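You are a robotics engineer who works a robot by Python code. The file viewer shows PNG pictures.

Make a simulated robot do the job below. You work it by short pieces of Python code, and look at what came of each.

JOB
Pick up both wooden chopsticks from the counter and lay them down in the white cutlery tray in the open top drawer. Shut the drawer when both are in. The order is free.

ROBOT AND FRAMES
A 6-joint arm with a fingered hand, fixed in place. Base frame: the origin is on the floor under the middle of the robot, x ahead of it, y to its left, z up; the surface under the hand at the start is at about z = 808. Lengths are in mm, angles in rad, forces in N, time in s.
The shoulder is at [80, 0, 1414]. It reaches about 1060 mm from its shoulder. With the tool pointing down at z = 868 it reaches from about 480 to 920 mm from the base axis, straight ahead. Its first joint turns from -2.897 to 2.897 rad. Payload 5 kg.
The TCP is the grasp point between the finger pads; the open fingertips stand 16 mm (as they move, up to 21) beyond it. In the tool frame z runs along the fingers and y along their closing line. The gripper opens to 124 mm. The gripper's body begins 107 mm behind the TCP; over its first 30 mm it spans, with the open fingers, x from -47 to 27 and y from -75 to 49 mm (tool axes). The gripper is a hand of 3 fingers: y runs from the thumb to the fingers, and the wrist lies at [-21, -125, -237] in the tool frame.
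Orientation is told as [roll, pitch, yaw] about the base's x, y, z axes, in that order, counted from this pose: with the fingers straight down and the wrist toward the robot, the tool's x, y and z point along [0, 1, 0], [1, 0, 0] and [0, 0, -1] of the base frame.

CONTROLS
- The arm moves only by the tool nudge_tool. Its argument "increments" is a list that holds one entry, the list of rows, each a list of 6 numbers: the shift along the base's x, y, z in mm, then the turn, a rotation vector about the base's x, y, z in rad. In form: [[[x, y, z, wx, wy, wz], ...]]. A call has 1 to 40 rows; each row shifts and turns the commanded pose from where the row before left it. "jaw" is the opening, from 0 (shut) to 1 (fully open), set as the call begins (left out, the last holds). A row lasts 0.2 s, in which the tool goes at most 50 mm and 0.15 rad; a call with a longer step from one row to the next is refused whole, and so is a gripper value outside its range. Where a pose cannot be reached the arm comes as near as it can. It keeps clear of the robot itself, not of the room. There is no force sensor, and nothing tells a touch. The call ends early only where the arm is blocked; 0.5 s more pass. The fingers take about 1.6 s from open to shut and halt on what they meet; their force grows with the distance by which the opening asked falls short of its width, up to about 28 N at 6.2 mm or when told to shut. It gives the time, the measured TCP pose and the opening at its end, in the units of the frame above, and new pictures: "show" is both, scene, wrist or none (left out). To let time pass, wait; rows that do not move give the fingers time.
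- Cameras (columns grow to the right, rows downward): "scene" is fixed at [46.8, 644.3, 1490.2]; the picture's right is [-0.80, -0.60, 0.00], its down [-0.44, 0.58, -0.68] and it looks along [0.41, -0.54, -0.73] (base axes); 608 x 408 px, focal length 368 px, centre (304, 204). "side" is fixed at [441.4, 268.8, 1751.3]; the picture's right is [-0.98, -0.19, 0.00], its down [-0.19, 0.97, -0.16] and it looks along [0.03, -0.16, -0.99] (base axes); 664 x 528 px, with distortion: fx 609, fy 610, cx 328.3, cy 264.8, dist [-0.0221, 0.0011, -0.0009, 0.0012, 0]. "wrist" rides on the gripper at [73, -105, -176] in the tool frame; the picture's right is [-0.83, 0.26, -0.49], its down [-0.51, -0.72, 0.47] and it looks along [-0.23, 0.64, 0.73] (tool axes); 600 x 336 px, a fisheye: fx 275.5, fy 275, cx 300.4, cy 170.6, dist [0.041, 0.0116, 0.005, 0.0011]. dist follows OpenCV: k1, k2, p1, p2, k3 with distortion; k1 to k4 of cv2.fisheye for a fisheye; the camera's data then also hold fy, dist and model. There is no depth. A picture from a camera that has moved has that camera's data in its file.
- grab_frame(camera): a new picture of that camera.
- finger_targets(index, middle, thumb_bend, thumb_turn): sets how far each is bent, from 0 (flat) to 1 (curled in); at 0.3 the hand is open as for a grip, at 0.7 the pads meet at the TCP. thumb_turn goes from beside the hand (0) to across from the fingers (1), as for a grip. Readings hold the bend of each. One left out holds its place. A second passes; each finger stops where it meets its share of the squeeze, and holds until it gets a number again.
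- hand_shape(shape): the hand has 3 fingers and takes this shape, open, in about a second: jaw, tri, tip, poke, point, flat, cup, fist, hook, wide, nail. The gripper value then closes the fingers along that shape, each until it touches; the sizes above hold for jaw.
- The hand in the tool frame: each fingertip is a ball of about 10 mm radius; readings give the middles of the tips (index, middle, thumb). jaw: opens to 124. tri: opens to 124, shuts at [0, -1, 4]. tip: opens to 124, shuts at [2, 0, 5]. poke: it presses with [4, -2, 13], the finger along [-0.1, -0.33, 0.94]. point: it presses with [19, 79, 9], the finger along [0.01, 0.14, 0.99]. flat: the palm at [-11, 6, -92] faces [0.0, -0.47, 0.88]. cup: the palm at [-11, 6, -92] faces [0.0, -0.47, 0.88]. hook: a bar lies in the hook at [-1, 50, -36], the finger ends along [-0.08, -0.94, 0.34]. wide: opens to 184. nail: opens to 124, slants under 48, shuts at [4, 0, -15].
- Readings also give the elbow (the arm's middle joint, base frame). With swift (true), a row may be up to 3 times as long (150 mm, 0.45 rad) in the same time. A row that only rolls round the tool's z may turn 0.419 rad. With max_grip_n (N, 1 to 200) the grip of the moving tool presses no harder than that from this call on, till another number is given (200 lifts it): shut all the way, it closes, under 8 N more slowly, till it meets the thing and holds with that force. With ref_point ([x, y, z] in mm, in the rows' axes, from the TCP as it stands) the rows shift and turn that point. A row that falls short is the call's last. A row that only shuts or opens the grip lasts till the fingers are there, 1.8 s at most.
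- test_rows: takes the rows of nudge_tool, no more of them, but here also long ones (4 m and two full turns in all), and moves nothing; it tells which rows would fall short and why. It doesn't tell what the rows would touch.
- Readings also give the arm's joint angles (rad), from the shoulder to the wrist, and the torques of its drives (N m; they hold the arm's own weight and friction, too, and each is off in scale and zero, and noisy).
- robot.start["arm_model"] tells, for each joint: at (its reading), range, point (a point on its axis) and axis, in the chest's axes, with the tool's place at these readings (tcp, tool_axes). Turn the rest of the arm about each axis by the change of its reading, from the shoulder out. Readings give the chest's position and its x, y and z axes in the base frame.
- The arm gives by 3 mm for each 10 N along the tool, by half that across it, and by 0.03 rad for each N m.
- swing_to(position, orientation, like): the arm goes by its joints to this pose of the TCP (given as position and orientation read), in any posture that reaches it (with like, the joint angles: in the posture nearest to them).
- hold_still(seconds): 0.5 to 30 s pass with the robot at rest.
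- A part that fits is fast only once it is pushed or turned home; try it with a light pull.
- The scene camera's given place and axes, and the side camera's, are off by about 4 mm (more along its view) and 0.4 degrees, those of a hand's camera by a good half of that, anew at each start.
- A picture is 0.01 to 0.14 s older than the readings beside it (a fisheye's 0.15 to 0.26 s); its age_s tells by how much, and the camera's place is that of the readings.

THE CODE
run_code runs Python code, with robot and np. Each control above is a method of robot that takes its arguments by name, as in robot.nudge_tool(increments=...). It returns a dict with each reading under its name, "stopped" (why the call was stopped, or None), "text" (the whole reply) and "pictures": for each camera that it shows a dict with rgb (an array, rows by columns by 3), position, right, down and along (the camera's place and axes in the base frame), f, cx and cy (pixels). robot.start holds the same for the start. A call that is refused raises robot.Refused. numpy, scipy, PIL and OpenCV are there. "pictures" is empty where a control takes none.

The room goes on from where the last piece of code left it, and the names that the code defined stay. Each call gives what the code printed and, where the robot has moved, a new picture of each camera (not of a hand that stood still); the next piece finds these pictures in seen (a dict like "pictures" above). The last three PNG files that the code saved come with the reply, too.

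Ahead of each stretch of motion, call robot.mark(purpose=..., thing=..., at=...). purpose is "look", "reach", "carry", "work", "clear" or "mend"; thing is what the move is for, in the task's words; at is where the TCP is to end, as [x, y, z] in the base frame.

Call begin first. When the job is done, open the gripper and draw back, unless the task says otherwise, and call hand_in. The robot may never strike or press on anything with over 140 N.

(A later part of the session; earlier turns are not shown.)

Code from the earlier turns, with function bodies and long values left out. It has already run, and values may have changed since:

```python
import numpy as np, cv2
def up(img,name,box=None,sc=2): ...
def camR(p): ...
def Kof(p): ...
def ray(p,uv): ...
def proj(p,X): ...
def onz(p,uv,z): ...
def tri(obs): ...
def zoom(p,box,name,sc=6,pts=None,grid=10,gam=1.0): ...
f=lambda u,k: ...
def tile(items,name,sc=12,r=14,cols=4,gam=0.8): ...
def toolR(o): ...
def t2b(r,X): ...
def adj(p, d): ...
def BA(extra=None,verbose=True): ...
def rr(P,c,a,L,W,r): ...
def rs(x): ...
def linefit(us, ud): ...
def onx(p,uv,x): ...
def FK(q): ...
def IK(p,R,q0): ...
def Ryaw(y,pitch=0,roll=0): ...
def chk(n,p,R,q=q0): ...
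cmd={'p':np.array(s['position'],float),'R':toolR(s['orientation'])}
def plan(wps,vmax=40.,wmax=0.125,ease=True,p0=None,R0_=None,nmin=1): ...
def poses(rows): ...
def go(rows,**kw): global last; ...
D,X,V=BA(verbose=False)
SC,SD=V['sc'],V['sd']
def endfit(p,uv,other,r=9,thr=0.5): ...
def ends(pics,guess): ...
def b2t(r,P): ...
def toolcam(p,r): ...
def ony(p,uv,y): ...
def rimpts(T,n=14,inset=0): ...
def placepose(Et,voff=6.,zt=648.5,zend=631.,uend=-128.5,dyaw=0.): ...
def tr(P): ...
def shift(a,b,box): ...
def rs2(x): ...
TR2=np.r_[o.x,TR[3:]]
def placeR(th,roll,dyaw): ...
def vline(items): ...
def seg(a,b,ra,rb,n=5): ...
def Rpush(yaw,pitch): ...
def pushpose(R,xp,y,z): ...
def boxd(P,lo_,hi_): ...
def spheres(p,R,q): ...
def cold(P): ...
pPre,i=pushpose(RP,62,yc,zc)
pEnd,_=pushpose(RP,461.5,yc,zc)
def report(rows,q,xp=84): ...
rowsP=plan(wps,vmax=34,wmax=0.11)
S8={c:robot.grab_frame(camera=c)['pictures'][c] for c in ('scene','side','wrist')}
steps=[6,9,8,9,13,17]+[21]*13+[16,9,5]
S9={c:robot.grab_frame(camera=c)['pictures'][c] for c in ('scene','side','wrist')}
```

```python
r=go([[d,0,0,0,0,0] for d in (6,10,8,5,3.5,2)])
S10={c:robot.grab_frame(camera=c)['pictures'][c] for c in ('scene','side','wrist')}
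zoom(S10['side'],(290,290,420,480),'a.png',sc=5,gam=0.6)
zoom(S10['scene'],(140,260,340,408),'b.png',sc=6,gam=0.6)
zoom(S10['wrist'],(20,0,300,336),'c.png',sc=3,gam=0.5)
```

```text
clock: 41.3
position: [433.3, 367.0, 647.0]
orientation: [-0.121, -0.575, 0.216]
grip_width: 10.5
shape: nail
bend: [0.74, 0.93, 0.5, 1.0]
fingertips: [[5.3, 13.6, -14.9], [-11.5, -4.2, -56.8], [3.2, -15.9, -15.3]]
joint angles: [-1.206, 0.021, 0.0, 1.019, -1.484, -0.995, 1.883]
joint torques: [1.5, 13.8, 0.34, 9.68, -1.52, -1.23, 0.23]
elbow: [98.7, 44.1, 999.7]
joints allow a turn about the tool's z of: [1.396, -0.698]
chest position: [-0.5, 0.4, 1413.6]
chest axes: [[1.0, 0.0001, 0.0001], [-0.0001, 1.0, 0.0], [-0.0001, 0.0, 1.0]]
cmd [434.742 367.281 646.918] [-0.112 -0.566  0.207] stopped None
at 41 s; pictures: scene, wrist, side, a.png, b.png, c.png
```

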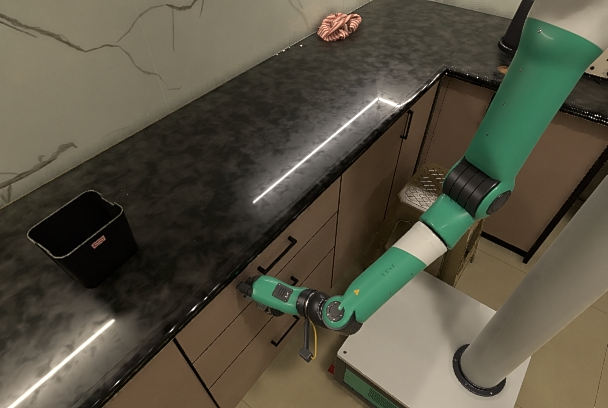

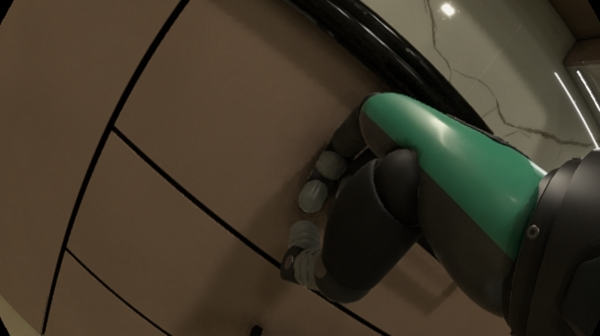

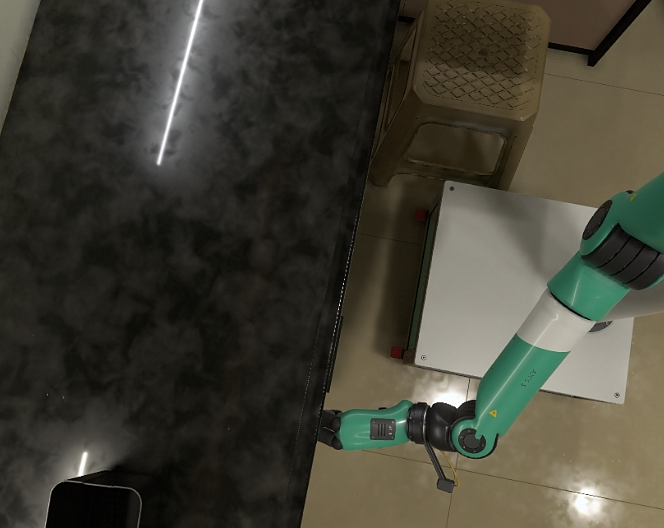

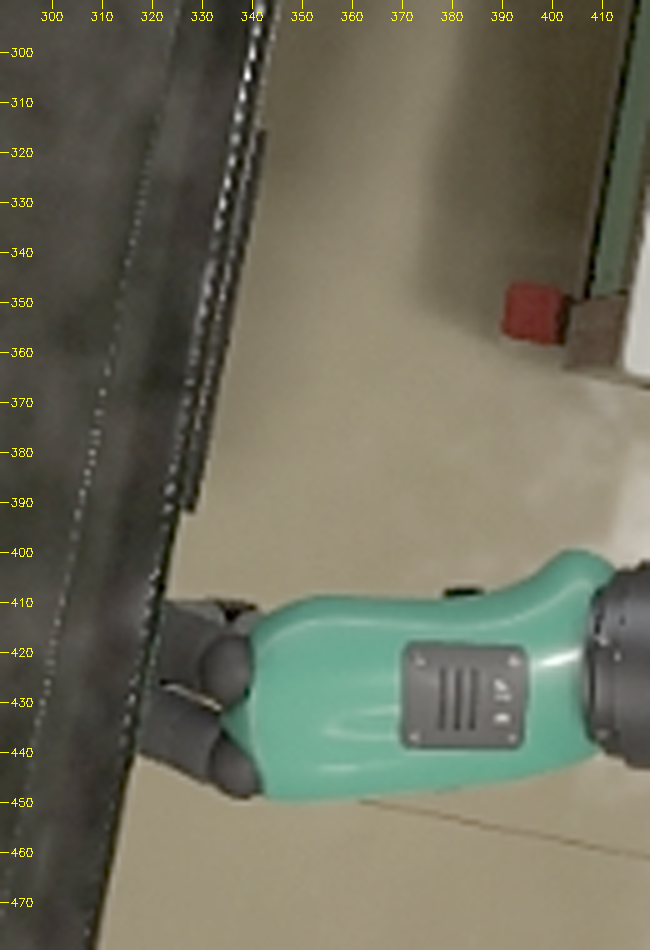

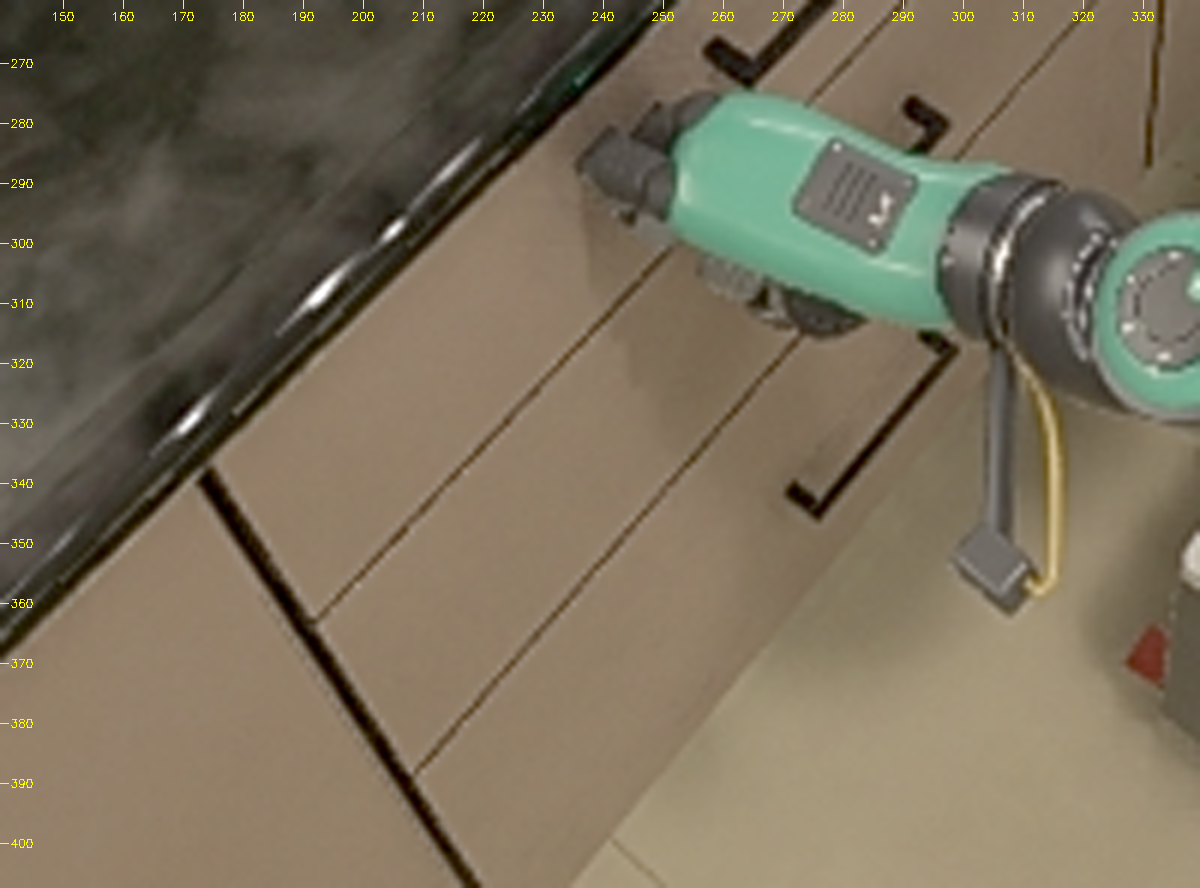

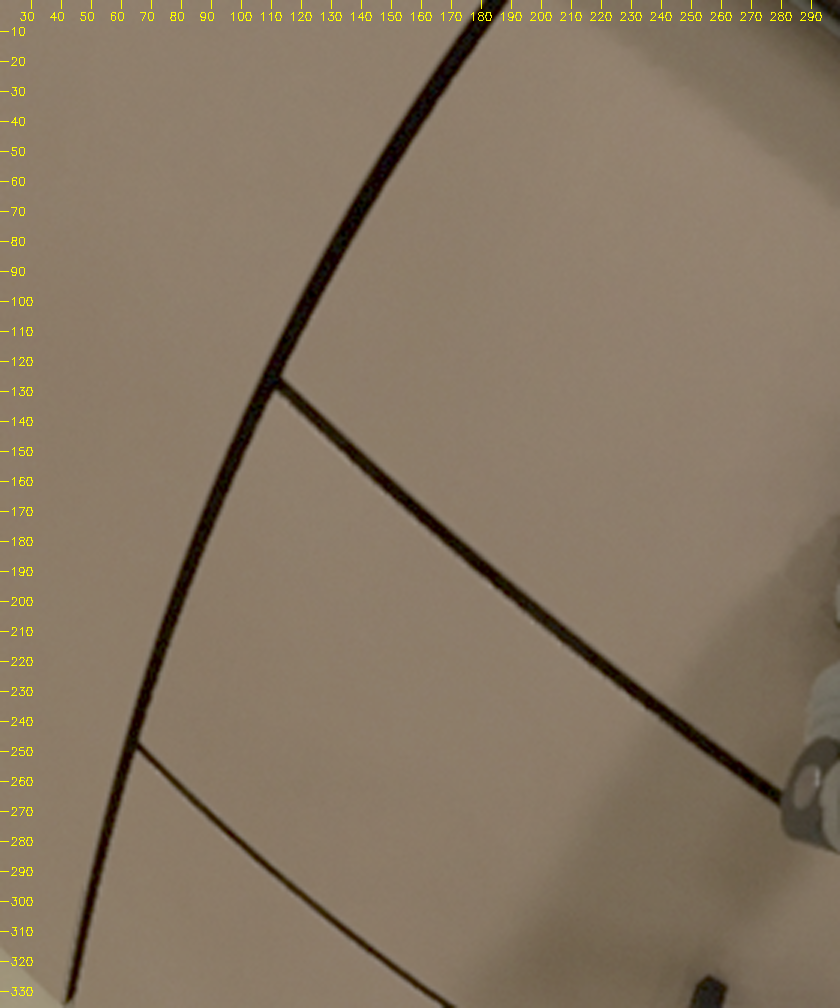

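```python
def gapedges(p):
    from scipy.ndimage import map_coordinates as mc
    g=p['rgb'].astype(float).mean(2); out=[]
    for z in list(range(470,590,20))+list(range(630,770,20)):
        ys=np.arange(545,585,.05); uv=proj(p,np.c_[np.full(len(ys),461.5),ys,np.full(len(ys),z)])
        if uv[:,1].min()<0 or uv[:,0].min()<0: continue
        a=mc(g,[uv[:,1],uv[:,0]],order=1); m=a<(np.median(a)+a.min())/2
        out.append((z,round(ys[m][0],1),round(ys[m][-1],1)))
    return out
print(gapedges(adj(S10['wrist'],D[2])))
r=go([[1.5,0,0,0,0,0],[1.5,0,0,0,0,0]])
S11={c:robot.grab_frame(camera=c)['pictures'][c] for c in ('scene','side','wrist')}
print(gapedges(adj(S11['wrist'],D[2])))
a=S10['side']['rgb'].astype(float).mean(2);b=S11['side']['rgb'].astype(float).mean(2)
for y in (330,350,370): 
    x=int(342-(y-317)*0.18); print(np.round(a[y,x-3:x+5]),np.round(b[y,x-3:x+5]))
```

```text
[(470, np.float64(562.0), np.float64(569.7)), (490, np.float64(562.1), np.float64(569.7)), (510, np.float64(562.0), np.float64(569.7)), (530, np.float64(561.9), np.float64(569.8)), (550, np.float64(561.8), np.float64(569.8)), (570, np.float64(562.0), np.float64(569.7)), (630, np.float64(562.0), np.float64(569.7)), (650, np.float64(562.1), np.float64(569.7)), (670, np.float64(562.0), np.float64(569.7)), (690, np.float64(561.9), np.float64(569.8)), (710, np.float64(561.9), np.float64(569.7))]
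clock: 42.0
position: [435.1, 366.6, 648.3]
orientation: [-0.121, -0.586, 0.219]
grip_width: 9.6
shape: nail
bend: [0.74, 0.93, 0.5, 1.0]
fingertips: [[5.4, 12.8, -15.4], [-11.5, -4.2, -56.8], [3.2, -15.9, -15.3]]
joint angles: [-1.204, 0.024, 0.0, 1.009, -1.503, -0.993, 1.899]
joint torques: [4.37, 16.9, 0.44, 11.55, -2.02, -2.12, 0.34]
elbow: [95.9, 45.4, 999.4]
joints allow a turn about the tool's z of: [1.396, -0.698]
chest position: [-0.8, 0.5, 1413.6]
chest axes: [[1.0, 0.0001, 0.0003], [-0.0001, 1.0, -0.0001], [-0.0003, 0.0001, 1.0]]
cmd [437.742 367.281 646.918] [-0.112 -0.566  0.207] stopped None
[(470, np.float64(561.5), np.float64(569.2)), (490, np.float64(561.7), np.float64(569.3)), (510, np.float64(562.0), np.float64(569.5)), (530, np.float64(562.0), np.float64(569.6)), (550, np.float64(562.1), np.float64(569.7)), (570, np.float64(562.1), np.float64(569.8)), (630, np.float64(562.6), np.float64(570.1)), (650, np.float64(562.5), np.float64(570.2)), (670, np.float64(562.7), np.float64(570.3)), (690, np.float64(562.7), np.float64(570.5)), (710, np.float64(562.7), np.float64(570.6))]
[ 7. 40. 27. 15. 25. 60. 57. 56.] [ 7. 40. 28. 16. 23. 59. 57. 56.]
[26. 41. 11. 18. 55. 72. 68. 69.] [25. 41. 11. 17. 56. 73. 68. 68.]
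[11. 80. 16. 14. 55. 75. 73. 74.] [10. 81. 16. 14. 55. 77. 73. 75.]
at 42 s; pictures: scene, wrist, side
```

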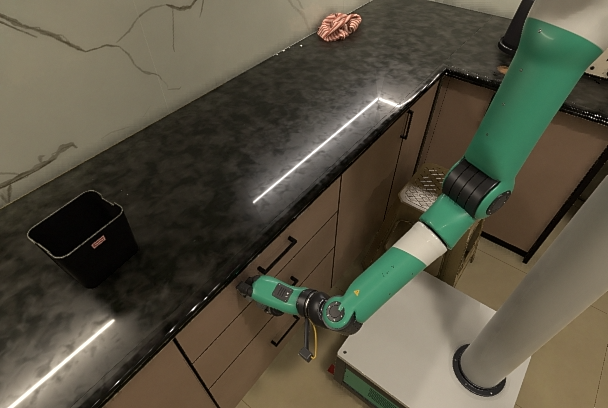

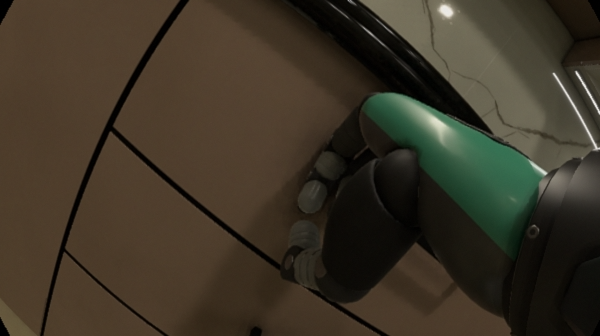

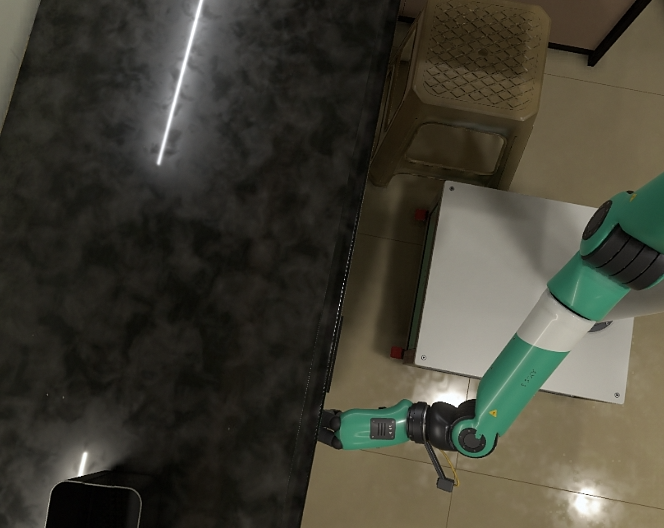

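```python
robot.mark(purpose='clear',thing='shut top drawer',at=[262.,367.,722.])
rows2=[[-24,0,8,0,0,0],[-26,0,14,0,0,0],[-25,0,16,0,0,0],[-21,0,15,0,0,0],[-15,0,11,0,0,0],[-9,0,6,0,0,0],[-4,0,3,0,0,0],[-2,0,2,0,0,0]]
rows1=[[-10,0,0,0,0,0],[-20,0,0,0,0,0],[-20,0,0,0,0,0]]
t=robot.test_rows(increments=[rows1+rows2]); print(t['text'])
r=go(rows1)
r=go(rows2,jaw=1.0)
S12={c:robot.grab_frame(camera=c)['pictures'][c] for c in ('scene','side','wrist')}
b=S12['side']['rgb'].astype(float).mean(2)
for y in (330,350,370): 
    x=int(342-(y-317)*0.18); print(np.round(a[y,x-3:x+5]),np.round(b[y,x-3:x+5]))
up(S12['scene']['rgb'],'a.png',sc=2.2)
```

```text
every row is in reach
fingertips at the last pose, as now bent (base frame): [[264.0, 375.0, 740.0], [230.0, 354.0, 768.0], [240.0, 367.0, 726.0]]
clock: 43.0
position: [389.9, 366.2, 646.4]
orientation: [-0.11, -0.565, 0.207]
grip_width: 10.8
shape: nail
bend: [0.73, 0.93, 0.5, 1.0]
fingertips: [[5.2, 15.5, -13.9], [-11.5, -4.2, -56.8], [3.2, -15.9, -15.3]]
joint angles: [-1.328, -0.012, 0.0, 1.061, -1.414, -1.1, 1.89]
joint torques: [-0.1, 11.19, 0.32, 9.67, -1.45, -0.69, 0.13]
elbow: [91.2, 35.3, 997.6]
joints allow a turn about the tool's z of: [1.396, -0.873]
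chest position: [-0.4, 0.4, 1413.6]
chest axes: [[1.0, 0.0001, 0.0], [-0.0001, 1.0, 0.0], [0.0, 0.0, 1.0]]
cmd [387.742 367.281 646.918] [-0.112 -0.566  0.207] stopped None
clock: 45.0
position: [262.0, 367.3, 720.7]
orientation: [-0.113, -0.562, 0.208]
grip_width: 116.1
shape: nail
bend: [0.31, 0.93, 0.3, 0.97]
fingertips: [[0.6, 71.3, 2.7], [-11.5, -4.2, -56.8], [0.9, -73.2, 1.2]]
joint angles: [-1.714, -0.131, 0.0, 1.419, -1.22, -1.501, 1.747]
joint torques: [-0.25, 9.44, 0.33, 9.6, -1.79, -0.58, 0.09]
elbow: [82.8, -15.0, 998.0]
joints allow a turn about the tool's z of: [1.396, -4.363]
chest position: [-0.5, 0.5, 1413.6]
chest axes: [[1.0, 0.0001, 0.0], [-0.0001, 1.0, 0.0], [0.0, 0.0, 1.0]]
cmd [261.742 367.281 721.918] [-0.112 -0.566  0.207] stopped None
[ 7. 40. 27. 15. 25. 60. 57. 56.] [ 9. 50. 31. 14. 26. 95. 92. 88.]
[26. 41. 11. 18. 55. 72. 68. 69.] [ 21.  36.  12.  21.  79. 102.  95.  95.]
[11. 80. 16. 14. 55. 75. 73. 74.] [13. 80. 16. 13. 57. 82. 78. 78.]
at 45 s; pictures: scene, wrist, side, a.png
```

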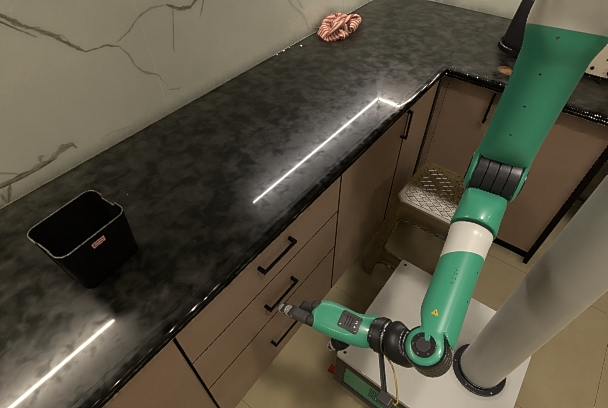

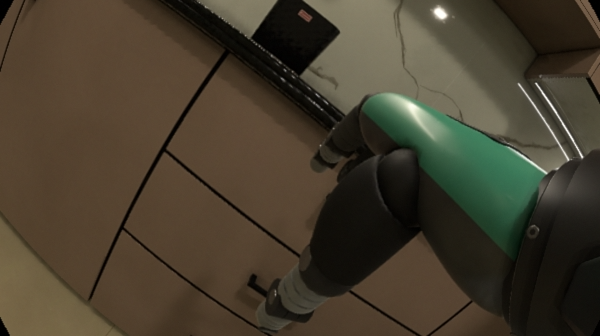

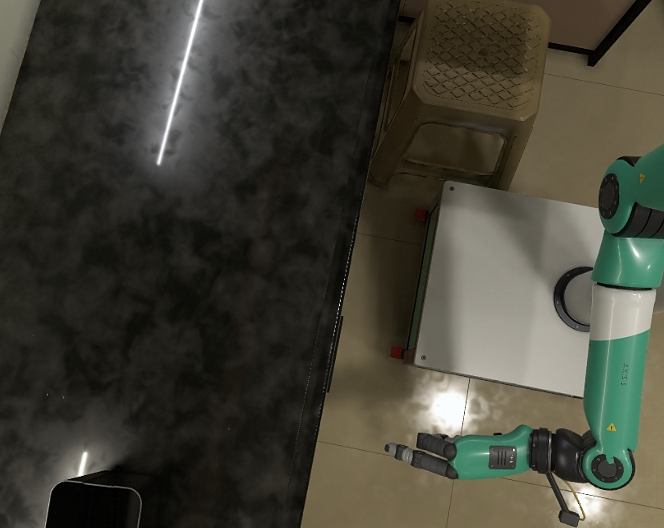

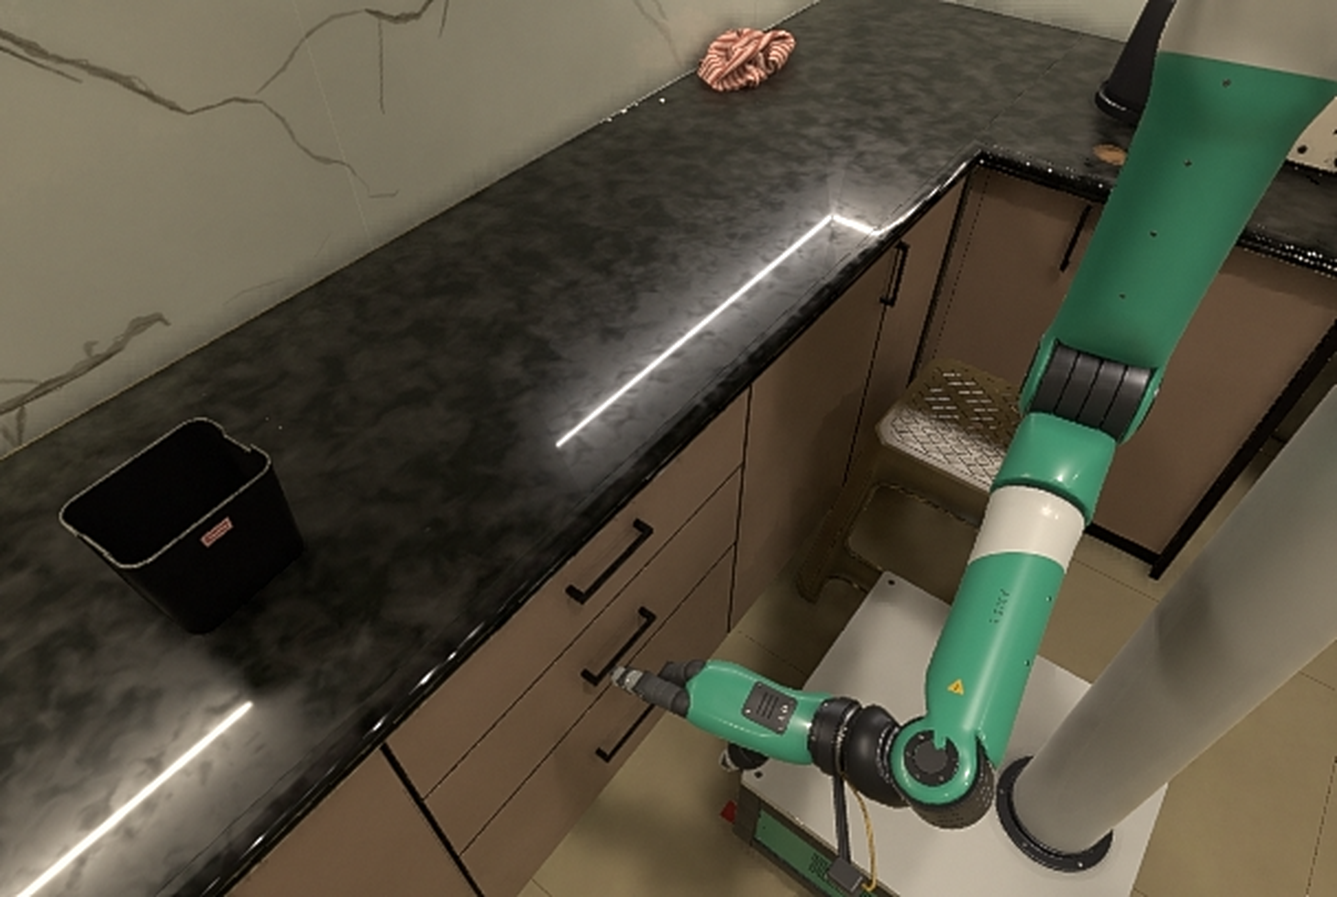

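Request:
hand_in()

```text
Handed in.
```

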